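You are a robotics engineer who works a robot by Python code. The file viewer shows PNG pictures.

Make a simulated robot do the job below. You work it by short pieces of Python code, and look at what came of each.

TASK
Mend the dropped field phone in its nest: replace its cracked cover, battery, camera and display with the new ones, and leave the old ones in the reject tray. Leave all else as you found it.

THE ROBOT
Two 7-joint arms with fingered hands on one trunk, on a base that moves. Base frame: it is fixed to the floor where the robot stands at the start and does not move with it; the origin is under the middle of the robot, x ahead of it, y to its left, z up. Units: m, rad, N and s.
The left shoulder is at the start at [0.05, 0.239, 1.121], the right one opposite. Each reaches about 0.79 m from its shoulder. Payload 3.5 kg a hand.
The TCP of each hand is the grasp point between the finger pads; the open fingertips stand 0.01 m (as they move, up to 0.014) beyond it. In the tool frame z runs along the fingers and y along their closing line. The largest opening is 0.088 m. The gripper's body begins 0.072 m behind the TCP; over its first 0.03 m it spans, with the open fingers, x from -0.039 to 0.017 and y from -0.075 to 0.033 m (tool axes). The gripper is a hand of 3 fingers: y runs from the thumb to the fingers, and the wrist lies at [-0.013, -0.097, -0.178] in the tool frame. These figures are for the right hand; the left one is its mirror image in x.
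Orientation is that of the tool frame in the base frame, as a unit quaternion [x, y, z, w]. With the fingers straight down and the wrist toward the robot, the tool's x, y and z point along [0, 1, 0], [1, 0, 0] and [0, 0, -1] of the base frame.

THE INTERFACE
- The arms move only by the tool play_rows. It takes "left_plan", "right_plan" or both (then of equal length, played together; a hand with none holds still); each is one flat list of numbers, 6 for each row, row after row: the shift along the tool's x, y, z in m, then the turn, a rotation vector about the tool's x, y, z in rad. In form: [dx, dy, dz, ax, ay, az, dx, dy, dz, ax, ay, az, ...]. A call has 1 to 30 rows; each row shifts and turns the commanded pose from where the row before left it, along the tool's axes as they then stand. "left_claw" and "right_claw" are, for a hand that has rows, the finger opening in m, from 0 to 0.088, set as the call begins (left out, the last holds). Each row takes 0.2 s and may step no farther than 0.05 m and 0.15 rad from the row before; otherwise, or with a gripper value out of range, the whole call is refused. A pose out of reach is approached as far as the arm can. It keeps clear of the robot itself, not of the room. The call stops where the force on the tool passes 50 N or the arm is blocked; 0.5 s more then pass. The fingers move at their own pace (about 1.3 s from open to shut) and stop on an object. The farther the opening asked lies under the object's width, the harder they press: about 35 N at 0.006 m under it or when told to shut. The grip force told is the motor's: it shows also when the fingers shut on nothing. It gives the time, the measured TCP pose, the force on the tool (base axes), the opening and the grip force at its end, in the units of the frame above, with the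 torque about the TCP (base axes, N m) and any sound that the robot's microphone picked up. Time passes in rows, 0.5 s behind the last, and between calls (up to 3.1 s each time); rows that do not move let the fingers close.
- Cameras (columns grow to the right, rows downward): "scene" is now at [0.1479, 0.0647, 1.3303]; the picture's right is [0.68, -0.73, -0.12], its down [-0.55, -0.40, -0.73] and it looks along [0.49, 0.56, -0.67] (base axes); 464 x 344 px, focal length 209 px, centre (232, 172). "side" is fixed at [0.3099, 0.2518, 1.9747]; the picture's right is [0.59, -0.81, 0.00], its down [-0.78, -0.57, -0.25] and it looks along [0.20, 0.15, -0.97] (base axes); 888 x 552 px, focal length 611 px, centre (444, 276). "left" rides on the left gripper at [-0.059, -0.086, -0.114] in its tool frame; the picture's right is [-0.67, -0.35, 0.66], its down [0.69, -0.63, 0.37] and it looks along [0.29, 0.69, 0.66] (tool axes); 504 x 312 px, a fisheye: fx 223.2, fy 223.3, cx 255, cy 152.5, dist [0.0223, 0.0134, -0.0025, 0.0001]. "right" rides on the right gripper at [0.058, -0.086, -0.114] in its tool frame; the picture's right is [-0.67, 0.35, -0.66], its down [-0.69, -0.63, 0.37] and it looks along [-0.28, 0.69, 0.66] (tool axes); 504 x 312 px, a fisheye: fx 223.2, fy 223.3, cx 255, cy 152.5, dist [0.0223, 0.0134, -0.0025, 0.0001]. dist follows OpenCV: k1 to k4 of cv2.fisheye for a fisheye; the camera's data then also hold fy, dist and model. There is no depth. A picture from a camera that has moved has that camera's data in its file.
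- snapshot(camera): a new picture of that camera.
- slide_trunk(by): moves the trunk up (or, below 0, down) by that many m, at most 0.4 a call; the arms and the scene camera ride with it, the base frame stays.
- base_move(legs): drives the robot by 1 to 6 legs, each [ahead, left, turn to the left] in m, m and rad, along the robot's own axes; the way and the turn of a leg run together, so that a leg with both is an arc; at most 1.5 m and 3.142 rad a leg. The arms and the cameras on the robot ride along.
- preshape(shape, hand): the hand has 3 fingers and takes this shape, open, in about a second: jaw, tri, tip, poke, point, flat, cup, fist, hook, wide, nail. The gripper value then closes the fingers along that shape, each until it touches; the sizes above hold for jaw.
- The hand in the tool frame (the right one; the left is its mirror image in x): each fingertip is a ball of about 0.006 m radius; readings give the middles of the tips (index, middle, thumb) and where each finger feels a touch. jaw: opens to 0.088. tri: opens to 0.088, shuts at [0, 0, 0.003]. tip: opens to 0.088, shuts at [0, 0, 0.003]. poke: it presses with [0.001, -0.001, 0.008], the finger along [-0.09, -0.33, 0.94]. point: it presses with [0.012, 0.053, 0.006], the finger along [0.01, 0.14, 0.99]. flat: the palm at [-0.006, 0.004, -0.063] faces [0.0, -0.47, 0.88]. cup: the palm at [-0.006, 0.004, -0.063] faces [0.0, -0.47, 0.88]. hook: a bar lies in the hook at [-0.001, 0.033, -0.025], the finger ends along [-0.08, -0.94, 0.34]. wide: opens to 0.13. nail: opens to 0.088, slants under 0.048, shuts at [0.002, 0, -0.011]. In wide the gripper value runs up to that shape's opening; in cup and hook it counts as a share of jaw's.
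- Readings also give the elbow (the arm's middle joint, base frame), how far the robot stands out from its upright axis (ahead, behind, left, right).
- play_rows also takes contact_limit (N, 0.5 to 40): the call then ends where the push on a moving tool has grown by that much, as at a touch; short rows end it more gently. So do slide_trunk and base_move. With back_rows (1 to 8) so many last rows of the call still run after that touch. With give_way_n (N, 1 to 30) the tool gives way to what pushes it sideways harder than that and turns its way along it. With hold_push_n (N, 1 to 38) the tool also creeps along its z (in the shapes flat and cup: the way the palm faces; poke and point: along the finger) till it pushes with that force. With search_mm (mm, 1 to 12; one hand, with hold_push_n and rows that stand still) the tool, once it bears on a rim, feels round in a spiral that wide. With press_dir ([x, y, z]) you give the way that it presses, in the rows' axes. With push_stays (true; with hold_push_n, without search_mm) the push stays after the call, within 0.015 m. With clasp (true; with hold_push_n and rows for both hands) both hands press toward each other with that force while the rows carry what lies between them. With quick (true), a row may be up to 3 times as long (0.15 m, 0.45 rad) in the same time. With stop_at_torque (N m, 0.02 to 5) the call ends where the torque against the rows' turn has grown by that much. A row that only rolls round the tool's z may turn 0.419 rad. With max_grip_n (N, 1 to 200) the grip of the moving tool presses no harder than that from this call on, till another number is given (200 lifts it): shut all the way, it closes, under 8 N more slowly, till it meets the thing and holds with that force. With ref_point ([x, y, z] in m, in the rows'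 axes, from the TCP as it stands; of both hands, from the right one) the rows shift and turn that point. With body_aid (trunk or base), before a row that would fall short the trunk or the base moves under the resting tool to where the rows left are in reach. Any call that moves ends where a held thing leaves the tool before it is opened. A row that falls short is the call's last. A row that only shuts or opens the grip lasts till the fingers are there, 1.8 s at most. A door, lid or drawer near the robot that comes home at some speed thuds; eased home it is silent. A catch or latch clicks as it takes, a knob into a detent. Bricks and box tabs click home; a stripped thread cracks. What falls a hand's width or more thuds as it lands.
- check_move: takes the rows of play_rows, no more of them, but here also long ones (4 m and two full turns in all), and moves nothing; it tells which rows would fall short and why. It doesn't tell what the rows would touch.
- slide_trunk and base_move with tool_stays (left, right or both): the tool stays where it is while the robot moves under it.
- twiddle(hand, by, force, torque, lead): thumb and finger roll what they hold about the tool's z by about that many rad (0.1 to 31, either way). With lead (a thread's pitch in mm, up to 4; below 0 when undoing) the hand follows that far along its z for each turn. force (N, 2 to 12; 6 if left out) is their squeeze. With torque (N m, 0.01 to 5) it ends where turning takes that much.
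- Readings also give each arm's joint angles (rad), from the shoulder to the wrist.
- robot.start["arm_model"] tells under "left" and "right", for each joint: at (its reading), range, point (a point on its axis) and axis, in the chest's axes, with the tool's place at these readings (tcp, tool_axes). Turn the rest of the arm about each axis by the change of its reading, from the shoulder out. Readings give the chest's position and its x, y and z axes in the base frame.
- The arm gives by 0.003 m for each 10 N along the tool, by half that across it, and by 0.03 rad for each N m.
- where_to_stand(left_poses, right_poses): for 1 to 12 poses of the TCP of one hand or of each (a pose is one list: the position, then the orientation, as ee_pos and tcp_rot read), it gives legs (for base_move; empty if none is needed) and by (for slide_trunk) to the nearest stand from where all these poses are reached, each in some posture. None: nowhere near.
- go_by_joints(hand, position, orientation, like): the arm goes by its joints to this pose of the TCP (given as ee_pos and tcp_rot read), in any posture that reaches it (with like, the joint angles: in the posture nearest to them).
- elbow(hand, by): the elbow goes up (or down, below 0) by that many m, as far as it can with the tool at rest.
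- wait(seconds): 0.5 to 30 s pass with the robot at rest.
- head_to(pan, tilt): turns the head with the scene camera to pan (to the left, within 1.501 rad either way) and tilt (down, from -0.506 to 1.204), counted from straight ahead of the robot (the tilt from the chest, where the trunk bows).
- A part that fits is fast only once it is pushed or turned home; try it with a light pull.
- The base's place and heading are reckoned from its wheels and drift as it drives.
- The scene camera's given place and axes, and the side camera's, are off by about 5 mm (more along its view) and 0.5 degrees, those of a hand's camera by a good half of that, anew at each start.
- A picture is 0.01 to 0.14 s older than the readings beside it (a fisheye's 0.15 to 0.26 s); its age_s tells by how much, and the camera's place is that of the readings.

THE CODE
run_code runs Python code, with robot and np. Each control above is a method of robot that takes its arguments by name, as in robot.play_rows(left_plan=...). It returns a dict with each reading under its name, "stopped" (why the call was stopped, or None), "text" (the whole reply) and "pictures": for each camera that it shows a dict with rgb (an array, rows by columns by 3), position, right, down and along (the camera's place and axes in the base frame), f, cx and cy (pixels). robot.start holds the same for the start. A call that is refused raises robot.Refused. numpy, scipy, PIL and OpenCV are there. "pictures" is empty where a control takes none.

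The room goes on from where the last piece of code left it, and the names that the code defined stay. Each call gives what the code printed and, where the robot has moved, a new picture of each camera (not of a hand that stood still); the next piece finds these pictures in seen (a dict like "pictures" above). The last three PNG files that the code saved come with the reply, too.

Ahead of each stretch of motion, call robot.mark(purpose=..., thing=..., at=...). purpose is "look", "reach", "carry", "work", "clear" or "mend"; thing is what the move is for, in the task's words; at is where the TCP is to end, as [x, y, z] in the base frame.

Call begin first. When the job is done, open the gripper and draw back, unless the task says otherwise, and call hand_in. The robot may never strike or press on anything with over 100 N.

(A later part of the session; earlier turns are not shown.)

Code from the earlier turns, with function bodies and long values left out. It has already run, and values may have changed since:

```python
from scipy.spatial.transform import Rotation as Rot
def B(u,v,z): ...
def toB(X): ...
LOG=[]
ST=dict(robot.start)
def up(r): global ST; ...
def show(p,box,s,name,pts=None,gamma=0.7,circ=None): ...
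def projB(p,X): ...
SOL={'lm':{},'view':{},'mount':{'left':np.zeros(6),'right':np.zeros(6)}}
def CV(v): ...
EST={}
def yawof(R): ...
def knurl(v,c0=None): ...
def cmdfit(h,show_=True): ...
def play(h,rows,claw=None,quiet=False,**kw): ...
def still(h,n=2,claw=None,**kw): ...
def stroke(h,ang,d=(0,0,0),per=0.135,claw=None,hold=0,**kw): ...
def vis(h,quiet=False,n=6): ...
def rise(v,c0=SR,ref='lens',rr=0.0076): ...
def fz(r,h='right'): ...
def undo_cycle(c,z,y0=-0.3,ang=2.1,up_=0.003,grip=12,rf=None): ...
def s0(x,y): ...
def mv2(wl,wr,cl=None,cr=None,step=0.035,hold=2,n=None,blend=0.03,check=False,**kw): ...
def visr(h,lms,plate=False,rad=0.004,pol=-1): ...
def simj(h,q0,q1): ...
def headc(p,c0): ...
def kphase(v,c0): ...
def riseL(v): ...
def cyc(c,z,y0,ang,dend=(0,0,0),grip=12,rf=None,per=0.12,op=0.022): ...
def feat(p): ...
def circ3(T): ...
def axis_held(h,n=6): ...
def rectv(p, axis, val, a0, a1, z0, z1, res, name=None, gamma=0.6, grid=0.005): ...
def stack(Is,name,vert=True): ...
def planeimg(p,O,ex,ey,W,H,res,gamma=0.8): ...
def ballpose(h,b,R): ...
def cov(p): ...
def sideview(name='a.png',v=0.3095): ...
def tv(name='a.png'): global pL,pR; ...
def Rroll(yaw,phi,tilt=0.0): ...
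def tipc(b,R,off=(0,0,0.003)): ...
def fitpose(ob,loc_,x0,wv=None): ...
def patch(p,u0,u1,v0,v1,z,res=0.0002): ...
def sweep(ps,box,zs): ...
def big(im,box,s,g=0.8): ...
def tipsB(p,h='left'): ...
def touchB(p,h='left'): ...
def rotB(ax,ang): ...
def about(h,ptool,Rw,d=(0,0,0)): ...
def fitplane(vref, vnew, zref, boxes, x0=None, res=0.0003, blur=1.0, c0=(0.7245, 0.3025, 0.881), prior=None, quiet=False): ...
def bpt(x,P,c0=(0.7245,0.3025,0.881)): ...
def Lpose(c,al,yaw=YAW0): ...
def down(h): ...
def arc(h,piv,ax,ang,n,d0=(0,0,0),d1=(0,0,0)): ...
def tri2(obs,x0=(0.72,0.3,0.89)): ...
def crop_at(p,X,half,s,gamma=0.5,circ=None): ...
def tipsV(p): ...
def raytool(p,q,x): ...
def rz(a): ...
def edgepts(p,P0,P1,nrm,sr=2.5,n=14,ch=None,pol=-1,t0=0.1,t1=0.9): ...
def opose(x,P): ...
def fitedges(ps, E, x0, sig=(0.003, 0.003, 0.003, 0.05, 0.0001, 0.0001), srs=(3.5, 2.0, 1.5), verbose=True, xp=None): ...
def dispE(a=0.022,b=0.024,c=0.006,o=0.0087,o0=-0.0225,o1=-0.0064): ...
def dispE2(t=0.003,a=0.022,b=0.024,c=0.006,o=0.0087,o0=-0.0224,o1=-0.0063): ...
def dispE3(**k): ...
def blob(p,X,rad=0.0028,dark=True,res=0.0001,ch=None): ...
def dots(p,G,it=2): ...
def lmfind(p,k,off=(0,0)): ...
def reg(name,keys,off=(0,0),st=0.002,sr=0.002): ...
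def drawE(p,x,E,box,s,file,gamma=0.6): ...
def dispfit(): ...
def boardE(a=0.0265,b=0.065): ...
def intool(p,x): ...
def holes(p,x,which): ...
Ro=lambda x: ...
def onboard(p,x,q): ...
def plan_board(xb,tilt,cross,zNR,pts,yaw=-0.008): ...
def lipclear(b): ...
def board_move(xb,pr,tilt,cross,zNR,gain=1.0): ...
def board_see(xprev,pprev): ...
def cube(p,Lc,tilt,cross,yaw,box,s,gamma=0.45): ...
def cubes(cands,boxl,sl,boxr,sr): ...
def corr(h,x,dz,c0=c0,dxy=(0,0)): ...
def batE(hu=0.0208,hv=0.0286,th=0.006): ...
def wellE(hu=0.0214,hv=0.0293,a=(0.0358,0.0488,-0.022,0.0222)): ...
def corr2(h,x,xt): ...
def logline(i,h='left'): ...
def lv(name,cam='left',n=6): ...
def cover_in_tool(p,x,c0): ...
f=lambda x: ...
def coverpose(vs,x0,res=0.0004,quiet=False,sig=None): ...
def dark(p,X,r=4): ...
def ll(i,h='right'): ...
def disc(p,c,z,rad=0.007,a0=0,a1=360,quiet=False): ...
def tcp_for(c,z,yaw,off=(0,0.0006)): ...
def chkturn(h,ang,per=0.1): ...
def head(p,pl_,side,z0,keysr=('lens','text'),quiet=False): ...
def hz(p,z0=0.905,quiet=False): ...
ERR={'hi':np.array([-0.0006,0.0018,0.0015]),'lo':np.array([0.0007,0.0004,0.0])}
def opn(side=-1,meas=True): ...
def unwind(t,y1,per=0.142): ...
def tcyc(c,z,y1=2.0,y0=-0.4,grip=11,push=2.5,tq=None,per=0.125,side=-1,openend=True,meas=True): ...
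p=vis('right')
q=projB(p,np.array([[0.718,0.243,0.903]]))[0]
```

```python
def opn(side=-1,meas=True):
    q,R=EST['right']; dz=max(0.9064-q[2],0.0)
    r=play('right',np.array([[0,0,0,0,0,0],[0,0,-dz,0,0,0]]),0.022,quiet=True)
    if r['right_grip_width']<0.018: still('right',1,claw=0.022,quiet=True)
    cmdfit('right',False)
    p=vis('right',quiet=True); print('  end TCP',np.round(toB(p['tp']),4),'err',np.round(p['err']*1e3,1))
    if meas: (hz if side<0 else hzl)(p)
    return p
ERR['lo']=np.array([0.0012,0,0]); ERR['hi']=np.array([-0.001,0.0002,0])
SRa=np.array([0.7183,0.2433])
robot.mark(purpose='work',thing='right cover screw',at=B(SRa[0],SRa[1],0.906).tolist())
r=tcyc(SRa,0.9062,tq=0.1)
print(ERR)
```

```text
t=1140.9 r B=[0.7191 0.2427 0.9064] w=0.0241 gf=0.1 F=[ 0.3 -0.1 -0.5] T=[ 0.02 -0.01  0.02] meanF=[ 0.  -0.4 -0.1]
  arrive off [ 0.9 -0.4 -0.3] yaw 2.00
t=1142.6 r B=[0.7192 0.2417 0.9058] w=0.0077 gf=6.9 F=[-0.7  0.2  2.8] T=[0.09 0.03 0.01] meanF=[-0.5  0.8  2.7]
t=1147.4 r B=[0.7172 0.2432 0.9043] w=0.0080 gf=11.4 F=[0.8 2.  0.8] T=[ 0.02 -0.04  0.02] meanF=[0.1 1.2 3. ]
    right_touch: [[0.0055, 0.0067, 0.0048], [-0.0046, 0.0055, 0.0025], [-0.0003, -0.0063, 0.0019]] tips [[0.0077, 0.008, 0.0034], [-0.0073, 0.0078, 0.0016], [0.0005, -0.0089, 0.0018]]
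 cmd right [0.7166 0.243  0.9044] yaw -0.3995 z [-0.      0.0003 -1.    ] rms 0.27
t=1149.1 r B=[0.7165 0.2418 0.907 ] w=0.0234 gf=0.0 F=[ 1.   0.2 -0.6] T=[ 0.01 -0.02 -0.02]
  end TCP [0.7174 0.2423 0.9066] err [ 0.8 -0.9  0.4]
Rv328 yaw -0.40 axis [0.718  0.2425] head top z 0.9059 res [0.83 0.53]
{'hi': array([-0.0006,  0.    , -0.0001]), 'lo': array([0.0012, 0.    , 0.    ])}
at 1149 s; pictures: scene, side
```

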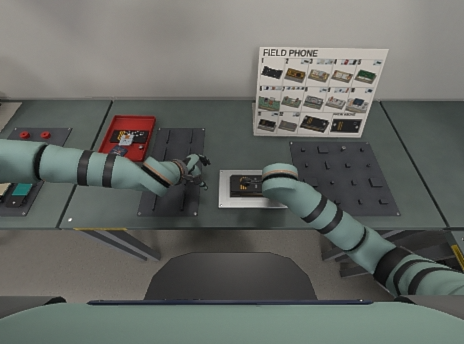

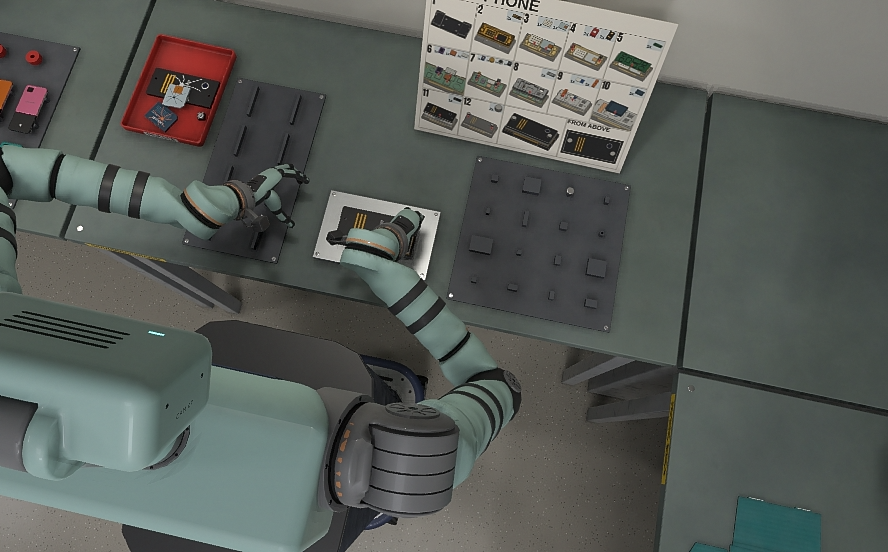

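```python
SRa=np.array([0.7183,0.2430])
for k in range(2):
    r=tcyc(SRa,0.9060,tq=0.1)
    if r['stopped']: break
print(ERR)
```

```text
t=1153.3 r B=[0.719  0.2431 0.9063] w=0.0207 gf=0.1 F=[ 0.4 -1.   0.3] T=[-0.01 -0.01 -0.02] meanF=[ 0.1 -0.1  0. ]
  arrive off [ 0.4  0.3 -0. ] yaw 2.00
t=1154.6 r B=[0.7191 0.2431 0.9061] w=0.0064 gf=5.1 F=[-0.5 -0.4 -0.4] T=[ 0.04  0.   -0.01] meanF=[-0.3  0.5  0. ]
t=1159.5 r B=[0.7181 0.2433 0.9049] w=0.0056 gf=10.6 F=[0.7 0.4 2.2] T=[0.01 0.02 0.05] meanF=[-0.   0.4  2.7]
    right_touch: [[0.0061, 0.0068, 0.0044], [-0.0054, 0.0057, 0.0039], [0.0011, -0.0057, 0.0024]] tips [[0.0084, 0.0082, 0.0025], [-0.0081, 0.0082, 0.0028], [-0.0008, -0.0092, 0.0019]]
 cmd right [0.7165 0.2435 0.9048] yaw -0.4010 z [ 0.0001 -0.0002 -1.    ] rms 0.22
t=1161.2 r B=[0.7164 0.2442 0.9069] w=0.0228 gf=0.0 F=[-0.  -0.8  0.5] T=[-0.04 -0.01 -0.01]
  end TCP [0.7172 0.243  0.9058] err [ 0.7 -0.3 -0.7]
Rv330 yaw -0.40 axis [0.7182 0.2426] head top z 0.9058 res [0.65 0.42]
t=1165.3 r B=[0.7198 0.2422 0.9063] w=0.0225 gf=0.1 F=[-0.  -0.3  0.5] T=[ 0.01 -0.04  0.  ] meanF=[-0.6 -0.3  0.3]
  arrive off [0.  0.6 0. ] yaw 2.00
t=1167.5 r B=[0.72   0.2425 0.9061] w=0.0101 gf=6.7 F=[ 0.2 -0.5  0.2] T=[-0.03 -0.01  0.01] meanF=[-0.1  0.   0.1]
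t=1172.2 r B=[0.7174 0.2436 0.9051] w=0.0081 gf=10.9 F=[-0.  -0.1  2.7] T=[ 0.01 -0.02  0.  ] meanF=[ 0.3 -0.2  3.1]
    right_touch: [[0.0049, 0.0071, 0.0026], [-0.0046, 0.0058, 0.0024], [0.0013, -0.006, 0.0037]] tips [[0.008, 0.0096, 0.0033], [-0.0083, 0.009, 0.0036], [0.0005, -0.0093, 0.0022]]
 cmd right [0.7163 0.2434 0.9035] yaw -0.3985 z [-0.0005  0.0004 -1.    ] rms 0.22
t=1174.0 r B=[0.7161 0.244  0.907 ] w=0.0228 gf=0.1 F=[0.  0.8 0.5] T=[0.02 0.01 0.02]
  end TCP [0.7173 0.2433 0.9062] err [ 1.2  0.1 -0.2]
Rv332 yaw -0.40 axis [0.7178 0.2426] head top z 0.9056 res [0.66 0.41]
{'hi': array([-0.0003,  0.0005, -0.0001]), 'lo': array([0.0012, 0.    , 0.    ])}
at 1174 s; pictures: scene, side
```

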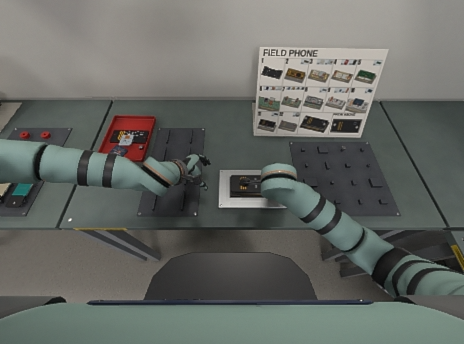

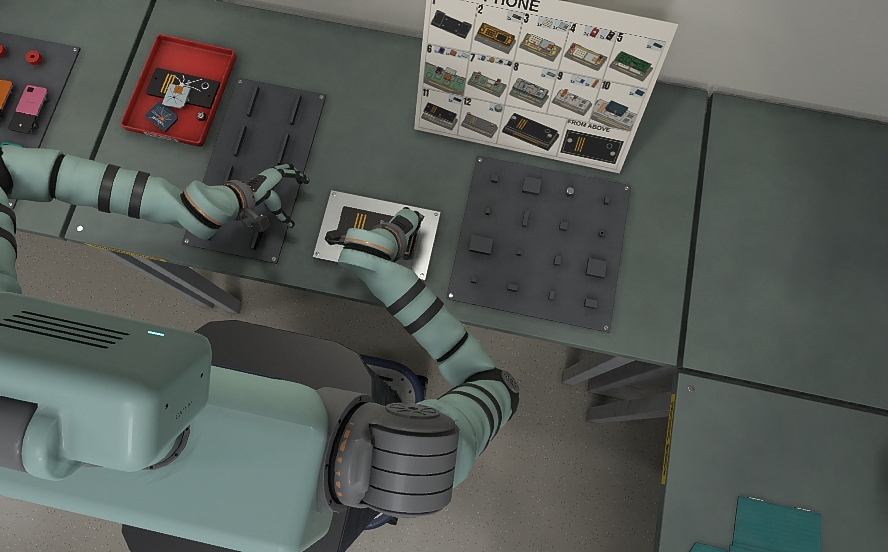

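```python
for k in range(2):
    r=tcyc(SRa,0.9058,tq=0.1)
    if r['stopped']: break
print(ERR)
```

```text
t=1178.3 r B=[0.7191 0.2428 0.9074] w=0.0215 gf=0.1 F=[-0.4  0.3  0.8] T=[-0.    0.02  0.  ] meanF=[-0.1 -0.1  0. ]
  arrive off [0.1 0.1 1.2] yaw 2.00
t=1180.0 r B=[0.7205 0.2416 0.9066] w=0.0053 gf=5.5 F=[-0.   0.7  0. ] T=[-0.01 -0.02  0.01] meanF=[-0.1  0.4  0.5]
t=1184.7 r B=[0.7176 0.2433 0.9053] w=0.0048 gf=10.9 F=[0.8 1.4 3.4] T=[ 0.02 -0.04  0.  ] meanF=[0.1 0.1 2.8]
    right_touch: [[0.0049, 0.007, 0.0049], [-0.0056, 0.0067, 0.0041], [0.0017, -0.0058, 0.0035]] tips [[0.0081, 0.0076, 0.0036], [-0.0065, 0.0084, 0.0035], [0.0005, -0.0104, 0.0014]]
 cmd right [0.7163 0.2425 0.9041] yaw -0.3993 z [-0.0001  0.     -1.    ] rms 0.24
t=1186.4 r B=[0.7157 0.2423 0.9065] w=0.0230 gf=0.1 F=[-0.1  0.2  0.7] T=[ 0.01 -0.   -0.01]
  end TCP [0.7172 0.2425 0.9059] err [ 0.8 -0.1 -0.5]
Rv334 yaw -0.40 axis [0.7174 0.2427] head top z 0.9053 res [0.77 0.49]
t=1190.6 r B=[0.7192 0.242  0.9066] w=0.0231 gf=0.2 F=[-0.2 -0.9  0.6] T=[0.03 0.02 0.  ] meanF=[-0.3  0.   0.1]
  arrive off [0.5 0.6 0.6] yaw 2.00
t=1192.3 r B=[0.7193 0.2421 0.9065] w=0.0091 gf=4.4 F=[-0.2  0.8 -0.4] T=[ 0.03 -0.01 -0.02] meanF=[-0.4  1.2 -0.1]
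t=1197.1 r B=[0.7165 0.2436 0.905 ] w=0.0072 gf=11.5 F=[-0.4  0.9  3.3] T=[0.03 0.02 0.01] meanF=[ 0.2 -0.6  3. ]
    right_touch: [[0.0048, 0.0056, 0.0031], [-0.0049, 0.0053, 0.004], [-0.0009, -0.0057, 0.0024]] tips [[0.0073, 0.0079, 0.003], [-0.0079, 0.0078, 0.0029], [-0.0007, -0.0103, 0.0021]]
 cmd right [0.7167 0.2438 0.9039] yaw -0.4006 z [-0.0001  0.0002 -1.    ] rms 0.24
t=1198.8 r B=[0.7173 0.2442 0.9064] w=0.0238 gf=0.1 F=[-0.1  0.4  0.8] T=[0.   0.01 0.02]
  end TCP [0.7178 0.2439 0.9069] err [1.3 0.2 0.6]
Rv336 yaw -0.40 axis [0.7176 0.243 ] head top z 0.9050 res [0.71 0.44]
{'hi': array([-0.    ,  0.0008,  0.0007]), 'lo': array([0.0012, 0.    , 0.    ])}
at 1199 s; pictures: scene, side
```

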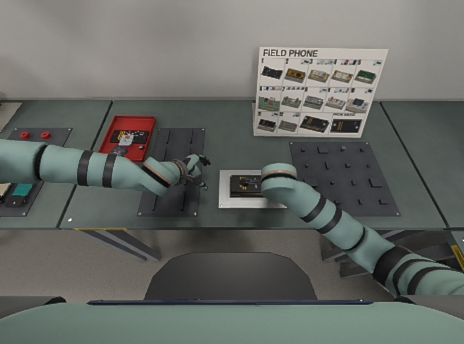

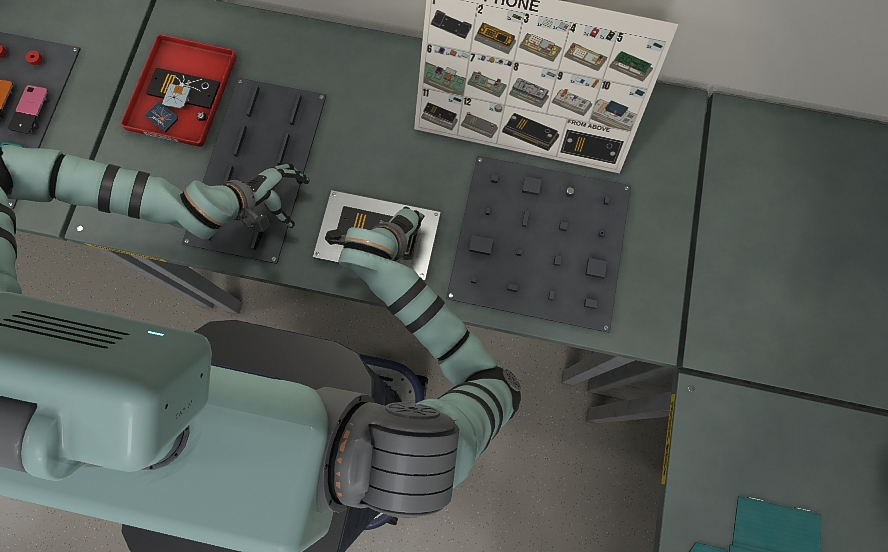

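```python
ERR['hi'][2]=0.0005
r=tcyc(SRa,0.9057,tq=0.08,grip=15,push=3,per=0.1)
print(r['stopped']); print(r['text'][-500:])
```

```text
t=1203.0 r B=[0.7181 0.2418 0.9063] w=0.0238 gf=0.1 F=[-0.1  0.1  0.1] T=[ 0.01 -0.03 -0.01] meanF=[ 0.4 -0.3 -0.1]
  arrive off [ 0.4 -0.4  0.5] yaw 2.00
t=1204.9 r B=[0.7185 0.2417 0.9065] w=0.0084 gf=6.8 F=[0.2 2.7 0.3] T=[ 0.01 -0.03  0.  ] meanF=[-0.2  0.9  0. ]
t=1210.5 r B=[0.7164 0.2435 0.9049] w=0.0066 gf=14.9 F=[-0.1  0.5  4. ] T=[ 0.01 -0.05  0.03] meanF=[-0.4  0.5  3.6]
    right_touch: [[0.0067, 0.0061, 0.0043], [-0.0062, 0.0053, 0.0063], [0.0011, -0.0061, 0.0025]] tips [[0.0092, 0.0077, 0.0031], [-0.0075, 0.0081, 0.0028], [0.0011, -0.01, 0.0015]]
 cmd right [0.717  0.2427 0.9037] yaw -0.3999 z [ 0.0002 -0.0007 -1.    ] rms 0.27
t=1212.2 r B=[0.7164 0.244  0.9058] w=0.0207 gf=0.1 F=[ 0.4 -0.6  0.3] T=[ 0.02 -0.01 -0.02]
  end TCP [0.718  0.243  0.9061] err [1.1 0.1 0. ]
Rv338 yaw -0.40 axis [0.7177 0.2426] head top z 0.9047 res [0.75 0.46]
None
3], [0.0011, -0.0061, 0.0025]]
right_joint angles: [0.3, 0.394, -0.782, 1.981, 0.559, -2.082, 1.96]
right_elbow: [0.3923, 0.2263, 1.0263]
right joints allow a turn about the tool's z of: [0.698, -5.76]
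trunk travel left (down, up): [-0.371, 0.084]
robot x, y, heading: [0.1499, 0.4794, 0.421]
stands out: [0.467, 0.262, 0.488, 0.401]
chest position: [0.1263, 0.4696, 1.2953]
chest axes: [[0.9149, 0.4032, -0.0215], [-0.4033, 0.9151, -0.0005], [0.0195, 0.0091, 0.9998]]
head pan, tilt: [-0.002, 1.002]
at 1212 s; pictures: scene, side
```

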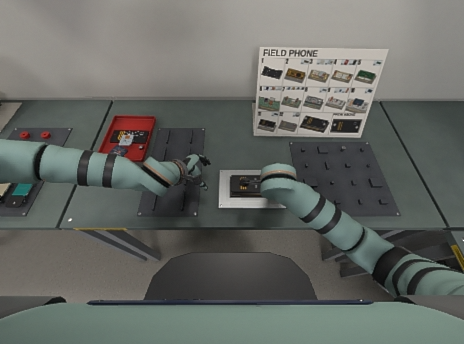

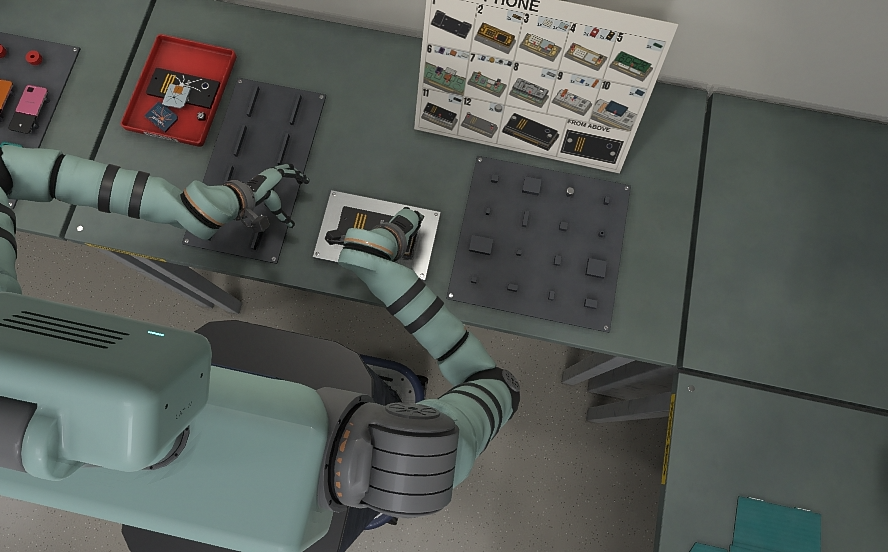

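```python
r=tcyc(SRa,0.9055,tq=0.08,grip=15,push=3,per=0.1)
print(r['stopped'])
```

```text
t=1216.4 r B=[0.7178 0.2411 0.9044] w=0.0211 gf=0.1 F=[-0.3 -0.4 -0.2] T=[-0.   -0.01  0.02] meanF=[-0.2  0.3  0.4]
  arrive off [-0.7  0.4  0.1] yaw 2.00
t=1218.0 r B=[0.7186 0.2416 0.9051] w=0.0053 gf=6.7 F=[0.4 0.2 1.9] T=[ 0.04  0.   -0.01] meanF=[0.  0.3 2.1]
t=1223.6 r B=[0.7168 0.2432 0.905 ] w=0.0045 gf=15.2 F=[-0.9  0.9  3.5] T=[-0.01 -0.04  0.05] meanF=[-0.3 -0.1  3.6]
    right_touch: [[0.0047, 0.0073, 0.0055], [-0.0039, 0.0073, 0.0059], [-0.0002, -0.0061, 0.0032]] tips [[0.0061, 0.0087, 0.004], [-0.0076, 0.0093, 0.0032], [-0.0011, -0.0089, 0.0024]]
 cmd right [0.7171 0.2429 0.9033] yaw -0.3999 z [ 0.0001 -0.0003 -1.    ] rms 0.26
t=1225.3 r B=[0.7165 0.2423 0.9055] w=0.0231 gf=0.0 F=[0.  0.1 0.7] T=[ 0.   -0.02  0.06]
  end TCP [0.7177 0.2429 0.9058] err [ 0.8 -0.  -0.6]
Rv340 yaw -0.40 axis [0.718  0.2426] head top z 0.9046 res [0.58 0.37]
None
at 1225 s; pictures: scene, side
```

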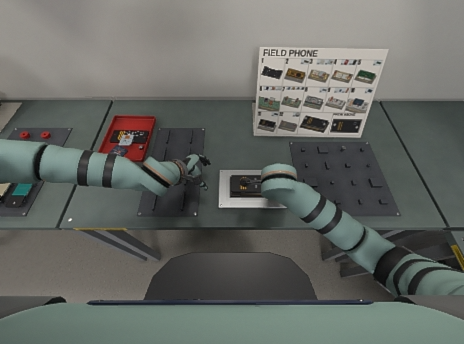

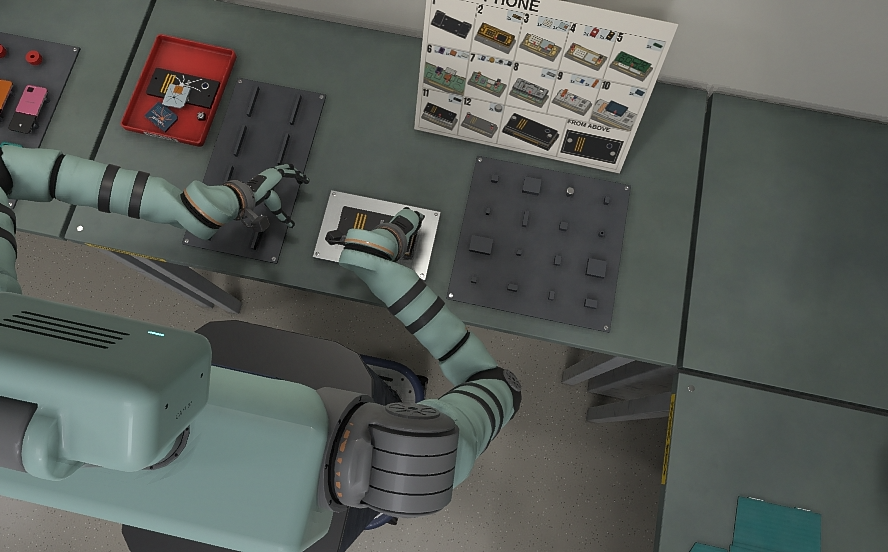

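```python
p=CV('Rv340'); 
from PIL import Image
def crop(p,X,w=40,h=34,s=8,g=0.6):
    q=projB(p,np.array([X]))[0]; a=p['rgb'].astype(float)
    im=Image.fromarray(np.clip(255*(a/255)**g,0,255).astype(np.uint8)).crop((int(q[0])-w,int(q[1])-h,int(q[0])+w,int(q[1])+h)).resize((2*w*s,2*h*s),Image.BICUBIC); return im
names=[k for k in SOL['view'] if k.startswith('Rv')]
for k in names:
    try:
        p=CV(k); t=toB(p['tp'])
        if np.linalg.norm(t[:2]-SRa)<0.02 and t[2]<0.93: print(k,np.round(t,4),'%.2f'%yawof(p['tR']),end=' | ')
    except Exception as e: pass
```

```text
Rv1 [0.7163 0.2412 0.9054] -0.30 | Rv2 [0.7198 0.2425 0.9066] 1.24 | Rv3 [0.7192 0.2444 0.9052] -0.29 | Rv4 [0.7167 0.2435 0.9056] 1.25 | Rv5 [0.7182 0.2432 0.9052] -0.30 | Rv6 [0.719  0.2431 0.9054] -0.30 | Rv7 [0.7181 0.2438 0.9056] -0.30 | Rv8 [0.7185 0.2428 0.9065] 1.25 | Rv9 [0.7185 0.2423 0.9058] -0.30 | Rv10 [0.7192 0.2432 0.9065] 1.25 | Rv11 [0.7191 0.2429 0.9061] 1.25 | Rv12 [0.7189 0.2433 0.9061] -0.30 | Rv13 [0.7179 0.2428 0.9056] -0.30 | Rv14 [0.7186 0.2426 0.9078] 1.80 | Rv15 [0.7191 0.2423 0.9061] -0.30 | Rv16 [0.7187 0.2422 0.9076] -0.29 | Rv17 [0.7177 0.2427 0.9106] -0.29 | Rv18 [0.719  0.2429 0.9123] -0.29 | Rv19 [0.7181 0.2442 0.9064] -0.30 | Rv20 [0.7186 0.2438 0.9096] 1.80 | Rv21 [0.7175 0.2431 0.9238] 1.80 | Rv148 [0.7241 0.2369 0.9127] 0.13 | Rv233 [0.7372 0.2462 0.8832] -0.62 | Rv234 [0.7371 0.2465 0.882 ] -0.62 | Rv306 [0.7173 0.2449 0.9171] 1.80 | Rv308 [0.7182 0.241  0.9115] 1.80 | Rv309 [0.7181 0.242  0.9121] 1.80 | Rv310 [0.7185 0.242  0.909 ] 1.80 | Rv311 [0.7187 0.2422 0.9086] 1.80 | Rv313 [0.7177 0.2425 0.905 ] 1.80 | Rv315 [0.7182 0.2433 0.905 ] -0.40 | Rv317 [0.7182 0.2429 0.9045] -0.40 | Rv319 [0.7189 0.2404 0.9046] 2.00 | Rv320 [0.7176 0.2421 0.905 ] -0.41 | Rv321 [0.717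  0.2427 0.9046] -0.40 | Rv322 [0.7177 0.2428 0.905 ] -1.21 | Rv323 [0.7172 0.2432 0.9058] 2.00 | Rv324 [0.7187 0.2418 0.9058] -0.40 | Rv325 [0.7187 0.2418 0.9058] -0.40 | Rv326 [0.7185 0.2429 0.9056] -0.40 | Rv327 [0.7194 0.2425 0.9059] 2.00 | Rv328 [0.7174 0.2423 0.9066] -0.40 | Rv329 [0.7189 0.2429 0.906 ] 2.00 | Rv330 [0.7172 0.243  0.9058] -0.40 | Rv331 [0.7186 0.2431 0.906 ] 2.00 | Rv332 [0.7173 0.2433 0.9062] -0.40 | Rv333 [0.7186 0.2426 0.907 ] 2.00 | Rv334 [0.7172 0.2425 0.9059] -0.40 | Rv335 [0.719  0.2432 0.9064] 2.00 | Rv336 [0.7178 0.2439 0.9069] -0.40 | Rv337 [0.7189 0.2422 0.9062] 2.00 | Rv338 [0.718  0.243  0.9061] -0.40 | Rv339 [0.7178 0.2429 0.9056] 2.00 | Rv340 [0.7177 0.2429 0.9058] -0.40 |
at 1225 s; pictures: none, as the robot has not moved
```

```python
ims=[crop(CV(k),[0.718,0.243,0.901],w=26,h=24,s=7,g=0.5) for k in ['Rv1','Rv3','Rv326','Rv340']]
W=Image.new('RGB',(sum(i.width for i in ims),ims[0].height))
x=0
for i in ims: W.paste(i,(x,0)); x+=i.width
W.save('a.png')
for k in ['Rv1','Rv3','Rv5','Rv6','Rv7','Rv9','Rv12','Rv13','Rv15','Rv315','Rv317','Rv320','Rv326','Rv332','Rv336','Rv338','Rv340']:
    p=CV(k); p['name']=k
    try: hz(p)
    except Exception as e: print(k,e)
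for r in LOG[:80]:
    if 'right_ee_pos' in r and np.linalg.norm(toB(r['right_ee_pos'])[:2]-SRa)<0.01:
        print(r['time_s'],'yaw %.2f'%yawof(Rot.from_quat(r['right_tcp_rot']).as_matrix()),r['right_grip_width'],r['right_gripper_force'],np.round(toB(r['right_ft_torque']),2),r['stopped'],[l for l in r['text'].split('\n') if 'heard' in l or 'roll' in l])
```

```text
Rv1 yaw -0.30 axis [0.7174 0.2427] head top z 0.9049 res [0.56 0.46]
Rv3 yaw -0.29 axis [0.7174 0.2427] head top z 0.9051 res [0.55 0.41]
Rv5 yaw -0.30 axis [0.7175 0.2424] head top z 0.9053 res [0.72 0.55]
Rv6 yaw -0.30 axis [0.7177 0.2428] head top z 0.9054 res [0.62 0.48]
Rv7 yaw -0.30 axis [0.7178 0.2425] head top z 0.9055 res [0.63 0.48]
Rv9 yaw -0.30 axis [0.7178 0.243 ] head top z 0.9056 res [0.76 0.59]
Rv12 yaw -0.30 axis [0.7173 0.2433] head top z 0.9059 res [0.64 0.48]
Rv13 yaw -0.30 axis [0.7177 0.2431] head top z 0.9063 res [0.7  0.55]
Rv15 yaw -0.30 axis [0.7173 0.243 ] head top z 0.9060 res [0.9  0.69]
Rv315 yaw -0.40 axis [0.718  0.2434] head top z 0.9066 res [0.11 0.07]
Rv317 yaw -0.40 axis [0.7179 0.2433] head top z 0.9070 res [0.83 0.53]
Rv320 yaw -0.41 axis [0.7181 0.2426] head top z 0.9067 res [0.66 0.41]
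Rv326 yaw -0.40 axis [0.7179 0.2434] head top z 0.9061 res [1.01 0.64]
Rv332 yaw -0.40 axis [0.7178 0.2426] head top z 0.9056 res [0.66 0.41]
Rv336 yaw -0.40 axis [0.7176 0.243 ] head top z 0.9050 res [0.71 0.44]
Rv338 yaw -0.40 axis [0.7177 0.2426] head top z 0.9047 res [0.75 0.46]
Rv340 yaw -0.40 axis [0.718  0.2426] head top z 0.9046 res [0.58 0.37]
12.7 yaw -0.00 0.0879 0.0 [ 0.01 -0.    0.01] None []
14.4 yaw -0.00 0.0273 0.0 [ 0.01  0.03 -0.01] None []
14.9 yaw -0.00 0.029 0.0 [ 0.03  0.03 -0.02] None []
16.7 yaw -0.01 0.0307 0.0 [ 0.   -0.02  0.  ] stopped in row 6 (right hand): the force on the tool changed by as much as was asked; the commanded pose now lies on the row's line, as far along as the tool got []
18.6 yaw -0.01 0.0132 3.1 [ 0.02 -0.04 -0.02] None []
63.9 yaw -0.43 0.0 7.2 [ 0.01 -0.01 -0.01] the grip shut on nothing ['fingers rolled: -2.286']
65.3 yaw -0.42 0.0275 0.1 [ 0.03 -0.03 -0.02] None []
66.3 yaw -0.43 0.0275 0.0 [-0.02 -0.05  0.02] None []
67.5 yaw -0.42 0.0092 9.6 [ 0.01 -0.    0.01] None []
71.4 yaw 1.78 0.0091 9.8 [-0.01  0.   -0.01] None []
73.2 yaw 1.78 0.0338 0.0 [-0.02 -0.    0.01] None []
78.1 yaw -0.39 0.0338 0.1 [-0.01  0.01  0.02] None []
79.0 yaw -0.39 0.0821 0.1 [ 0.01 -0.01  0.04] None []
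81.6 yaw -0.39 0.0278 0.0 [-0.01  0.03  0.  ] None []
82.7 yaw -0.39 0.0278 0.1 [ 0.03 -0.    0.03] None []
84.3 yaw -0.39 0.0078 7.8 [0.03 0.02 0.02] None []
88.3 yaw 1.80 0.002 10.5 [-0.   -0.05 -0.1 ] None []
90.6 yaw 1.80 0.0285 0.1 [-0.03  0.    0.  ] None []
91.6 yaw 1.80 0.0285 0.1 [0.01 0.02 0.01] None []
96.0 yaw -0.09 0.0285 0.0 [0.01 0.03 0.02] None []
96.8 yaw -0.09 0.0286 0.1 [0.02 0.01 0.04] None []
98.9 yaw -0.09 0.0064 9.5 [ 0.    0.   -0.01] None []
100.8 yaw 0.21 0.0077 16.9 [-0.05 -0.02 -0.04] None []
101.3 yaw 0.21 0.0077 15.6 [-0.05 -0.01 -0.02] None []
103.0 yaw 0.21 0.0082 19.1 [-0.06 -0.01 -0.05] None []
104.5 yaw 0.21 0.005 4.8 [-0.02 -0.04 -0.01] None []
107.0 yaw 0.66 0.0061 3.3 [-0.02  0.05  0.  ] None []
107.5 yaw 0.66 0.0058 5.9 [-0.01  0.01 -0.02] None []
109.1 yaw 0.66 0.0076 6.2 [0.02 0.04 0.01] None []
110.6 yaw 0.66 0.0289 0.0 [ 0.02  0.01 -0.02] None []
115.5 yaw 0.21 0.0279 0.1 [-0.01  0.01 -0.02] None []
116.7 yaw 0.21 0.0279 0.0 [-0.05  0.   -0.04] None []
118.2 yaw 0.21 0.0279 0.1 [0.01 0.01 0.01] None []
119.8 yaw 0.21 0.0279 0.0 [ 0.01 -0.   -0.05] None []
122.1 yaw 0.21 0.005 10.3 [0.05 0.04 0.09] None []
124.2 yaw 0.21 0.0051 9.6 [0.01 0.02 0.02] None []
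125.4 yaw 0.21 0.0248 0.1 [ 0.    0.   -0.01] None []
126.1 yaw 0.21 0.0248 0.0 [-0.01  0.01  0.03] None []
127.2 yaw 0.21 0.0256 0.0 [-0.04  0.09 -0.03] None []
128.5 yaw 0.21 0.0088 6.6 [ 0.04  0.01 -0.01] None []
129.4 yaw 0.21 0.0076 13.3 [-0.01 -0.07  0.01] None []
131.0 yaw 0.21 0.0066 13.0 [-0.   -0.03  0.01] None []
132.7 yaw 0.50 0.0067 13.3 [-0.04 -0.04 -0.08] None []
133.2 yaw 0.50 0.0062 12.8 [-0.03 -0.01 -0.05] None []
133.7 yaw 0.50 0.0074 12.9 [ 0.03 -0.03 -0.05] None []
134.2 yaw 0.50 0.0069 13.2 [-0.04 -0.01 -0.08] None []
136.7 yaw 1.01 0.0049 13.0 [ 0.01 -0.04  0.02] None []
137.2 yaw 1.01 0.0034 12.7 [ 0.06 -0.03  0.02] None []
137.7 yaw 1.01 0.0034 12.7 [ 0.07 -0.02  0.01] None []
138.2 yaw 1.01 0.0034 12.9 [ 0.06 -0.01 -0.02] None []
140.3 yaw 1.01 0.0242 0.0 [-0.04  0.02 -0.02] None []
143.2 yaw -0.09 0.0242 0.1 [-0.02 -0.01 -0.01] None []
144.3 yaw -0.09 0.0272 3.9 [ 0.03 -0.03  0.02] None []
145.5 yaw -0.09 0.0161 7.1 [-0.    0.02 -0.01] None []
146.3 yaw -0.09 0.0105 21.8 [ 0.   -0.02 -0.02] None []
148.6 yaw 0.35 0.0101 21.7 [ 0.   -0.09 -0.06] None []
149.1 yaw 0.35 0.0095 22.1 [-0.01 -0.06 -0.02] None []
149.6 yaw 0.35 0.0095 22.4 [-0.02 -0.07 -0.03] None []
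150.1 yaw 0.35 0.0095 22.2 [-0.01 -0.07 -0.01] None []
152.8 yaw 1.15 0.0093 21.4 [-0.   -0.08 -0.01] None []
153.3 yaw 1.15 0.0093 22.4 [ 0.01 -0.08 -0.02] None []
153.9 yaw 1.15 0.0089 21.9 [-0.01 -0.06  0.02] None []
155.4 yaw 1.15 0.0078 22.3 [ 0.03 -0.06 -0.01] None []
157.3 yaw 1.15 0.0227 0.0 [-0.02 -0.01  0.01] None []
160.9 yaw -0.30 0.0219 0.0 [-0.01  0.02  0.01] None []
161.8 yaw -0.29 0.0231 0.0 [ 0.02 -0.02  0.02] None []
163.1 yaw -0.29 0.0039 6.7 [-0.   -0.01 -0.04] None []
167.1 yaw 1.25 0.0018 13.8 [ 0.06 -0.02  0.01] None []
169.2 yaw 1.25 0.0225 0.0 [ 0.01 -0.    0.04] None []
173.2 yaw -0.29 0.0225 0.0 [ 0.01 -0.02 -0.02] None []
174.9 yaw -0.30 0.0053 7.0 [-0.01  0.01  0.03] None []
179.0 yaw 1.25 0.0038 12.1 [0.03 0.02 0.01] None []
180.3 yaw 1.25 0.0223 0.1 [ 0.02  0.01 -0.01] None []
184.2 yaw -0.30 0.0222 0.1 [ 0.03  0.06 -0.03] None []
185.3 yaw -0.30 0.0064 6.7 [0.02 0.02 0.  ] None []
189.1 yaw 1.25 0.0072 11.5 [ 0.   -0.02  0.  ] None []
at 1225 s; pictures: a.png
```

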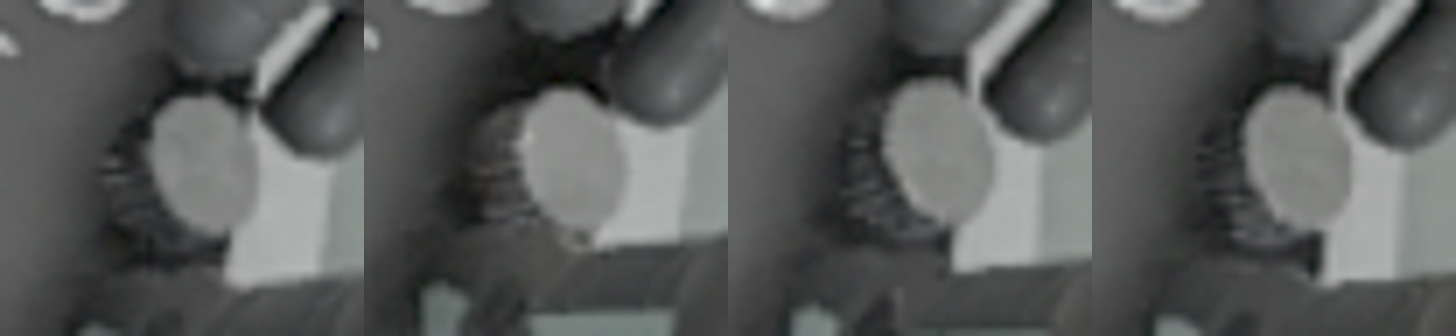

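```python
rs=[robot.snapshot(camera='right') for _ in range(6)]
for r in rs: print(r.get('time_s'),r.get('right_ft_torque'),r.get('right_wrist_force'))
print(rs[0]['text'][:600])
```

```text
None None None
None None None
None None None
None None None
None None None
None None None
taken
at 1225 s; pictures: none, as the robot has not moved
```

```python
def tz(n=3):
    T=[toB(ST['right_ft_torque'])]
    for _ in range(n):
        r=up(robot.wait(seconds=0.5)); T.append(toB(r['right_ft_torque']))
        for l in r['text'].split('\n'):
            if 'heard' in l: print(l)
    T=np.array(T); print('  Tz',np.round(T[:,2],2),'mean',np.round(T.mean(0),3),'w',ST['right_grip_width'],'tips',ST['right_fingertips']); return T.mean(0)
r=tcyc(SRa,0.9056,tq=0.08,grip=15,push=3,per=0.1,openend=False)
print(r['stopped']); tz(2)
```

```text
t=1229.4 r B=[0.7208 0.2423 0.9045] w=0.0226 gf=0.1 F=[0.5 0.4 1.3] T=[ 0.02 -0.03 -0.05] meanF=[0.  0.2 0. ]
  arrive off [ 0.2  0.2 -0.4] yaw 2.00
t=1231.0 r B=[0.7212 0.2423 0.9045] w=0.0072 gf=5.6 F=[0.9 0.9 0.4] T=[-0.   -0.01  0.02] meanF=[0.3 0.4 0.4]
t=1234.5 r B=[0.7162 0.242  0.9039] w=0.0074 gf=14.8 F=[-0.1 -0.8  2.4] T=[0.01 0.02 0.04]
    right_touch: [[0.0045, 0.0075, 0.0025], [-0.0049, 0.0058, 0.0054], [-0.001, -0.0055, 0.0036]] tips [[0.0066, 0.0101, 0.0026], [-0.0082, 0.0078, 0.0026], [-0.0029, -0.0083, 0.0012]]
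  > stopped in row 14 (right hand): the torque grew by the amount asked; the commanded pose is now the measured one
 cmd right [0.7175 0.2418 0.9043] yaw 0.7973 z [ 0.0031  0.004  -1.    ] rms 0.25
stopped in row 14 (right hand): the torque grew by the amount asked; the commanded pose is now the measured one
  Tz [0.04 0.05 0.09] mean [-0.006  0.003  0.06 ] w 0.0067 tips [[0.0068, 0.0105, 0.0037], [-0.0087, 0.0066, 0.0027], [-0.0006, -0.0089, 0.0022]]
at 1236 s; pictures: scene, right, side
```

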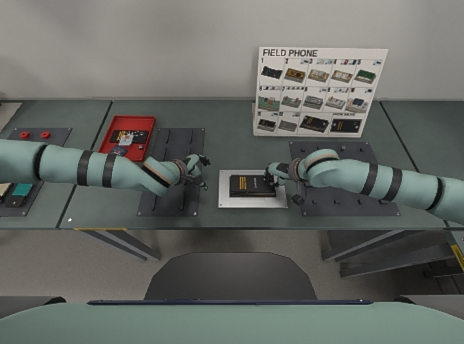

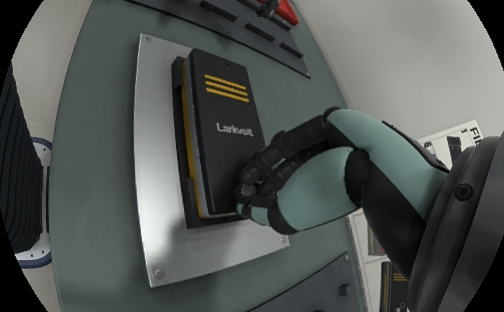

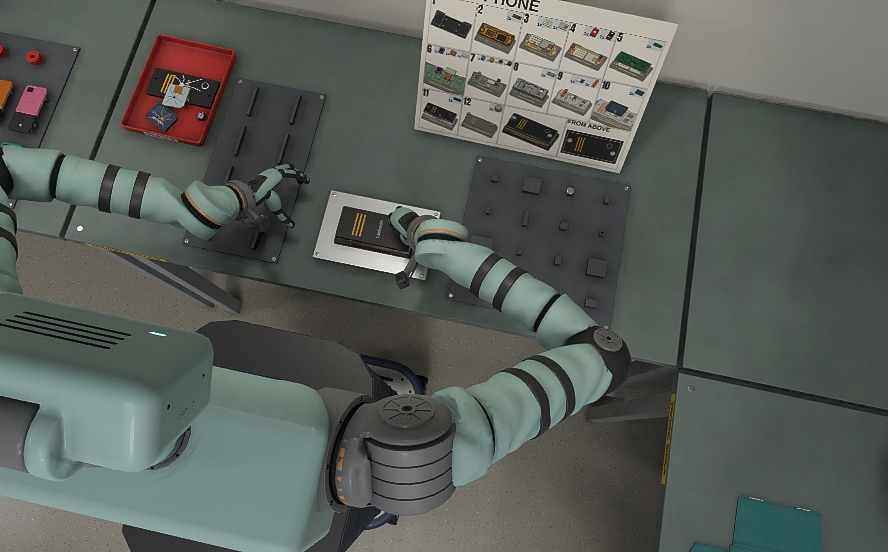

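```python
r=stroke('right',-0.3,per=0.05,hold=1,max_grip_n=17,hold_push_n=3,stop_at_torque=0.05)
print(r['stopped']); tz(3)
```

```text
t=1237.3 r B=[0.7178 0.2405 0.9046] w=0.0062 gf=16.8 F=[-0.8 -2.4  4. ] T=[-0.02  0.02  0.06]
    right_touch: [[0.006, 0.007, 0.0036], [-0.0033, 0.0057, 0.0078], [-0.0007, -0.0061, 0.0046]] tips [[0.0068, 0.0105, 0.0037], [-0.0075, 0.0083, 0.0026], [-0.0012, -0.0088, 0.0019]]
 cmd right [0.7176 0.2419 0.9032] yaw 0.4978 z [ 0.0026  0.0036 -1.    ] rms 0.26
None
  Tz [0.06 0.07 0.06 0.1 ] mean [-0.019  0.025  0.073] w 0.0063 tips [[0.0054, 0.0101, 0.0035], [-0.0058, 0.008, 0.0022], [-0.0012, -0.0088, 0.0019]]
at 1239 s; pictures: scene, right, side
```

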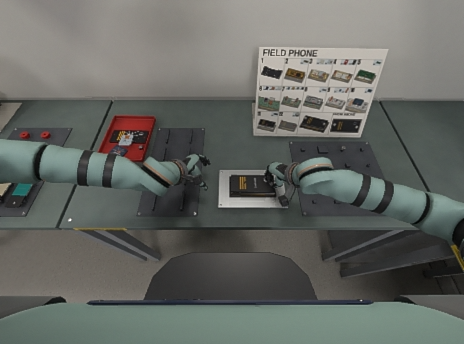

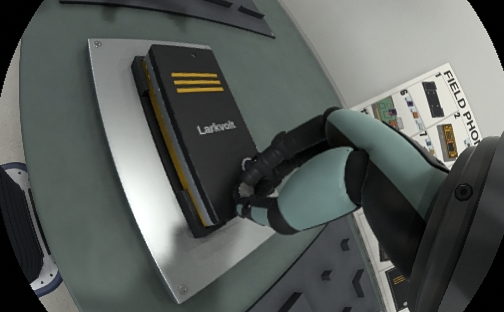

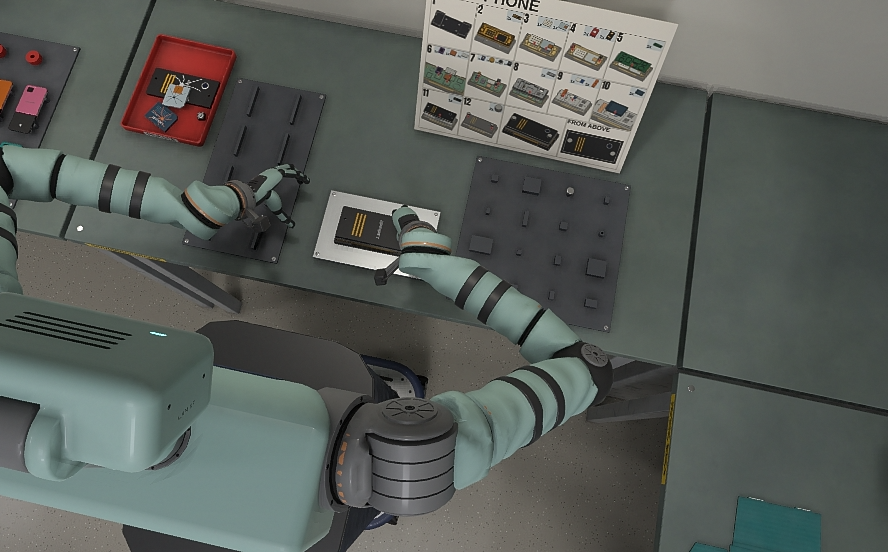

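```python
r=stroke('right',-0.6,per=0.06,hold=1,max_grip_n=22,hold_push_n=4,stop_at_torque=0.04)
print(r['stopped']); tz(3)
```

```text
t=1241.8 r B=[0.7162 0.2383 0.905 ] w=0.0051 gf=22.4 F=[-3.8 -9.8  5.5] T=[ 0.01 -0.    0.12]
    right_touch: [[0.0048, 0.0086, 0.0045], -, [0.001, -0.0054, 0.0017]] tips [[0.004, 0.0105, 0.003], [-0.0082, -0.0025, -0.0021], [0.0008, -0.007, 0.0021]]
 cmd right [0.7175 0.2417 0.9032] yaw -0.1030 z [ 0.0025  0.004  -1.    ] rms 0.24
None
  Tz [0.12 0.08 0.09 0.1 ] mean [ 0.024 -0.019  0.098] w 0.0052 tips [[0.004, 0.0105, 0.003], [-0.0082, -0.0025, -0.0021], [0.0008, -0.007, 0.0021]]
at 1243 s; pictures: scene, right, side
```

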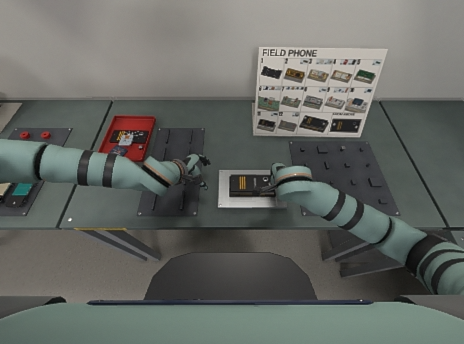

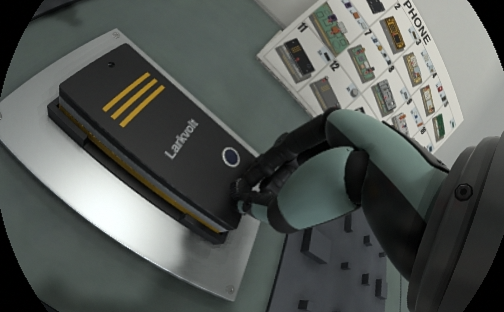

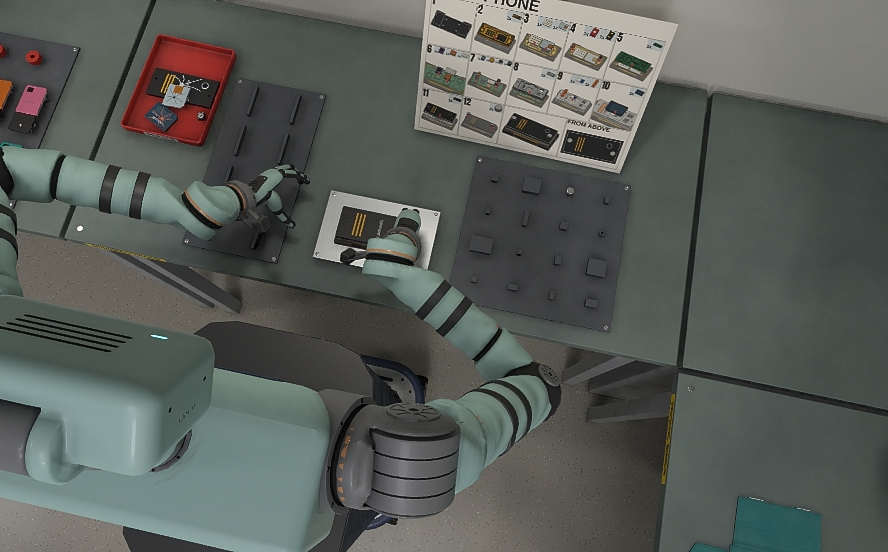

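```python
robot.mark(purpose='clear',thing='right cover screw',at=B(SRa[0],SRa[1],0.9065).tolist())
p=opn()
for r in LOG:
    if 'right_ee_pos' in r and r['time_s']>1040 and r['time_s']<1112:
        print(r['time_s'],np.round(toB(r['right_ee_pos']),4),'yaw %.2f'%yawof(Rot.from_quat(r['right_tcp_rot']).as_matrix()),r['right_grip_width'],r['right_gripper_force'],np.round(toB(r['right_wrist_force']),1),r['stopped'])
```

```text
t=1245.1 r B=[0.7171 0.2421 0.9076] w=0.0249 gf=9.3 F=[0.4 1.1 0.3] T=[-0.03  0.01 -0.01]
  end TCP [0.7176 0.242  0.907 ] err [0.1 0.2 0.6]
Rv342 yaw -0.10 axis [0.7179 0.2436] head top z 0.9047 res [0.5  0.61]
1040.3 [0.7424 0.1611 0.916 ] yaw -0.01 0.0397 0.1 [ 0.6  1.1 -0.3] None
1041.7 [0.7424 0.1612 0.9159] yaw -0.01 0.0397 0.1 [-0.5 -0.3  0.1] None
1045.0 [0.7418 0.1617 0.9151] yaw -0.01 0.0397 0.0 [-0.4  1.  -0.7] None
1046.3 [0.7419 0.1618 0.9151] yaw -0.01 0.0397 0.2 [-0.  -0.5  0. ] None
1047.4 [0.7418 0.1617 0.9151] yaw -0.01 0.0397 0.0 [-0.6 -0.2  0.1] None
1048.7 [0.7418 0.1617 0.9151] yaw -0.01 0.0397 0.0 [-0.8 -0.7 -0.2] None
1050.0 [0.742  0.1621 0.9151] yaw -0.01 0.0397 0.0 [ 0.9 -0.5 -0.3] None
1050.5 [0.7417 0.1618 0.9151] yaw -0.01 0.0397 0.1 [0.6 0.4 0.3] None
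1052.3 [0.7415 0.1619 0.9152] yaw -0.01 0.0397 0.0 [-0.3 -0.1 -0.3] None
1053.2 [0.7418 0.1617 0.9152] yaw -0.01 0.0397 0.1 [ 0.7 -0.4 -0.4] None
1053.9 [0.7418 0.1618 0.9152] yaw -0.01 0.0397 0.1 [-0.5  0.3 -0.3] None
1055.2 [0.7421 0.1617 0.915 ] yaw -0.01 0.0397 0.1 [0.3 0.7 1.1] None
1056.5 [0.7419 0.1617 0.9151] yaw -0.01 0.0397 0.1 [-0.9 -0.3  0.3] None
1057.4 [0.7416 0.1616 0.9151] yaw -0.01 0.0397 0.1 [-0.1  0.3  0. ] None
1058.8 [0.7418 0.1617 0.9151] yaw -0.01 0.0397 0.1 [-0.6  0.4  0.5] None
1061.1 [0.7419 0.1622 0.9152] yaw -0.01 0.0397 0.0 [ 0.3  0.9 -0.6] None
1062.0 [0.7422 0.1614 0.9152] yaw -0.01 0.082 0.1 [ 0.1 -0.  -0.2] None
1065.0 [ 0.8097 -0.1205  0.8859] yaw 0.29 0.0239 0.1 [-0.7 -0.6 -0.1] None
1066.3 [ 0.8117 -0.1189  0.8752] yaw 0.29 0.0217 0.1 [-0.3 -0.3 -0.2] None
1067.1 [ 0.8111 -0.1187  0.8748] yaw 0.29 0.0217 0.0 [0.1 0.3 0.3] None
1068.4 [ 0.8111 -0.119   0.8746] yaw 0.29 0.0086 5.3 [ 0.2 -0.4 -0.5] None
1069.0 [ 0.8112 -0.1188  0.8746] yaw 0.29 0.0087 7.6 [0.4 0.2 0.1] None
1070.3 [ 0.8093 -0.119   0.8883] yaw 0.30 0.008 7.4 [ 0.1 -0.1 -0.2] None
1074.3 [0.7177 0.2442 0.9172] yaw 1.80 0.0078 7.5 [ 0.4 -0.4 -0.2] None
1075.3 [0.7177 0.2409 0.9117] yaw 1.80 0.0075 7.8 [ 0.7  0.7 -0.3] None
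1076.2 [0.7185 0.2413 0.9119] yaw 1.80 0.0075 7.6 [0.1 0.9 0.1] None
1077.7 [0.7201 0.2418 0.9095] yaw 1.80 0.0088 9.6 [-0.3 -0.4  0.2] stopped in row 5 (right hand): the force on the tool changed by as much as was asked; the commanded pose now lies on the row's line, as far along as the tool got
1079.3 [0.72   0.2418 0.9091] yaw 1.80 0.0077 10.9 [-0.4 -0.2  3.2] None
1095.8 [0.7186 0.2412 0.9055] yaw 1.80 0.0074 11.3 [2.6 2.1 3.5] None
1100.5 [0.7174 0.2444 0.9058] yaw -0.40 0.0077 7.3 [-0.3  0.7  1.5] None
1102.8 [0.7175 0.2431 0.9042] yaw -0.40 0.0216 0.1 [ 0.5 -0.2  3.3] None
1108.5 [0.7195 0.2398 0.9037] yaw 2.00 0.0229 0.0 [-0.9 -0.   4.2] None
1109.6 [0.7199 0.2419 0.9057] yaw 2.00 0.0067 6.9 [-2.1  0.9  2.9] None
at 1245 s; pictures: scene, right, side
```

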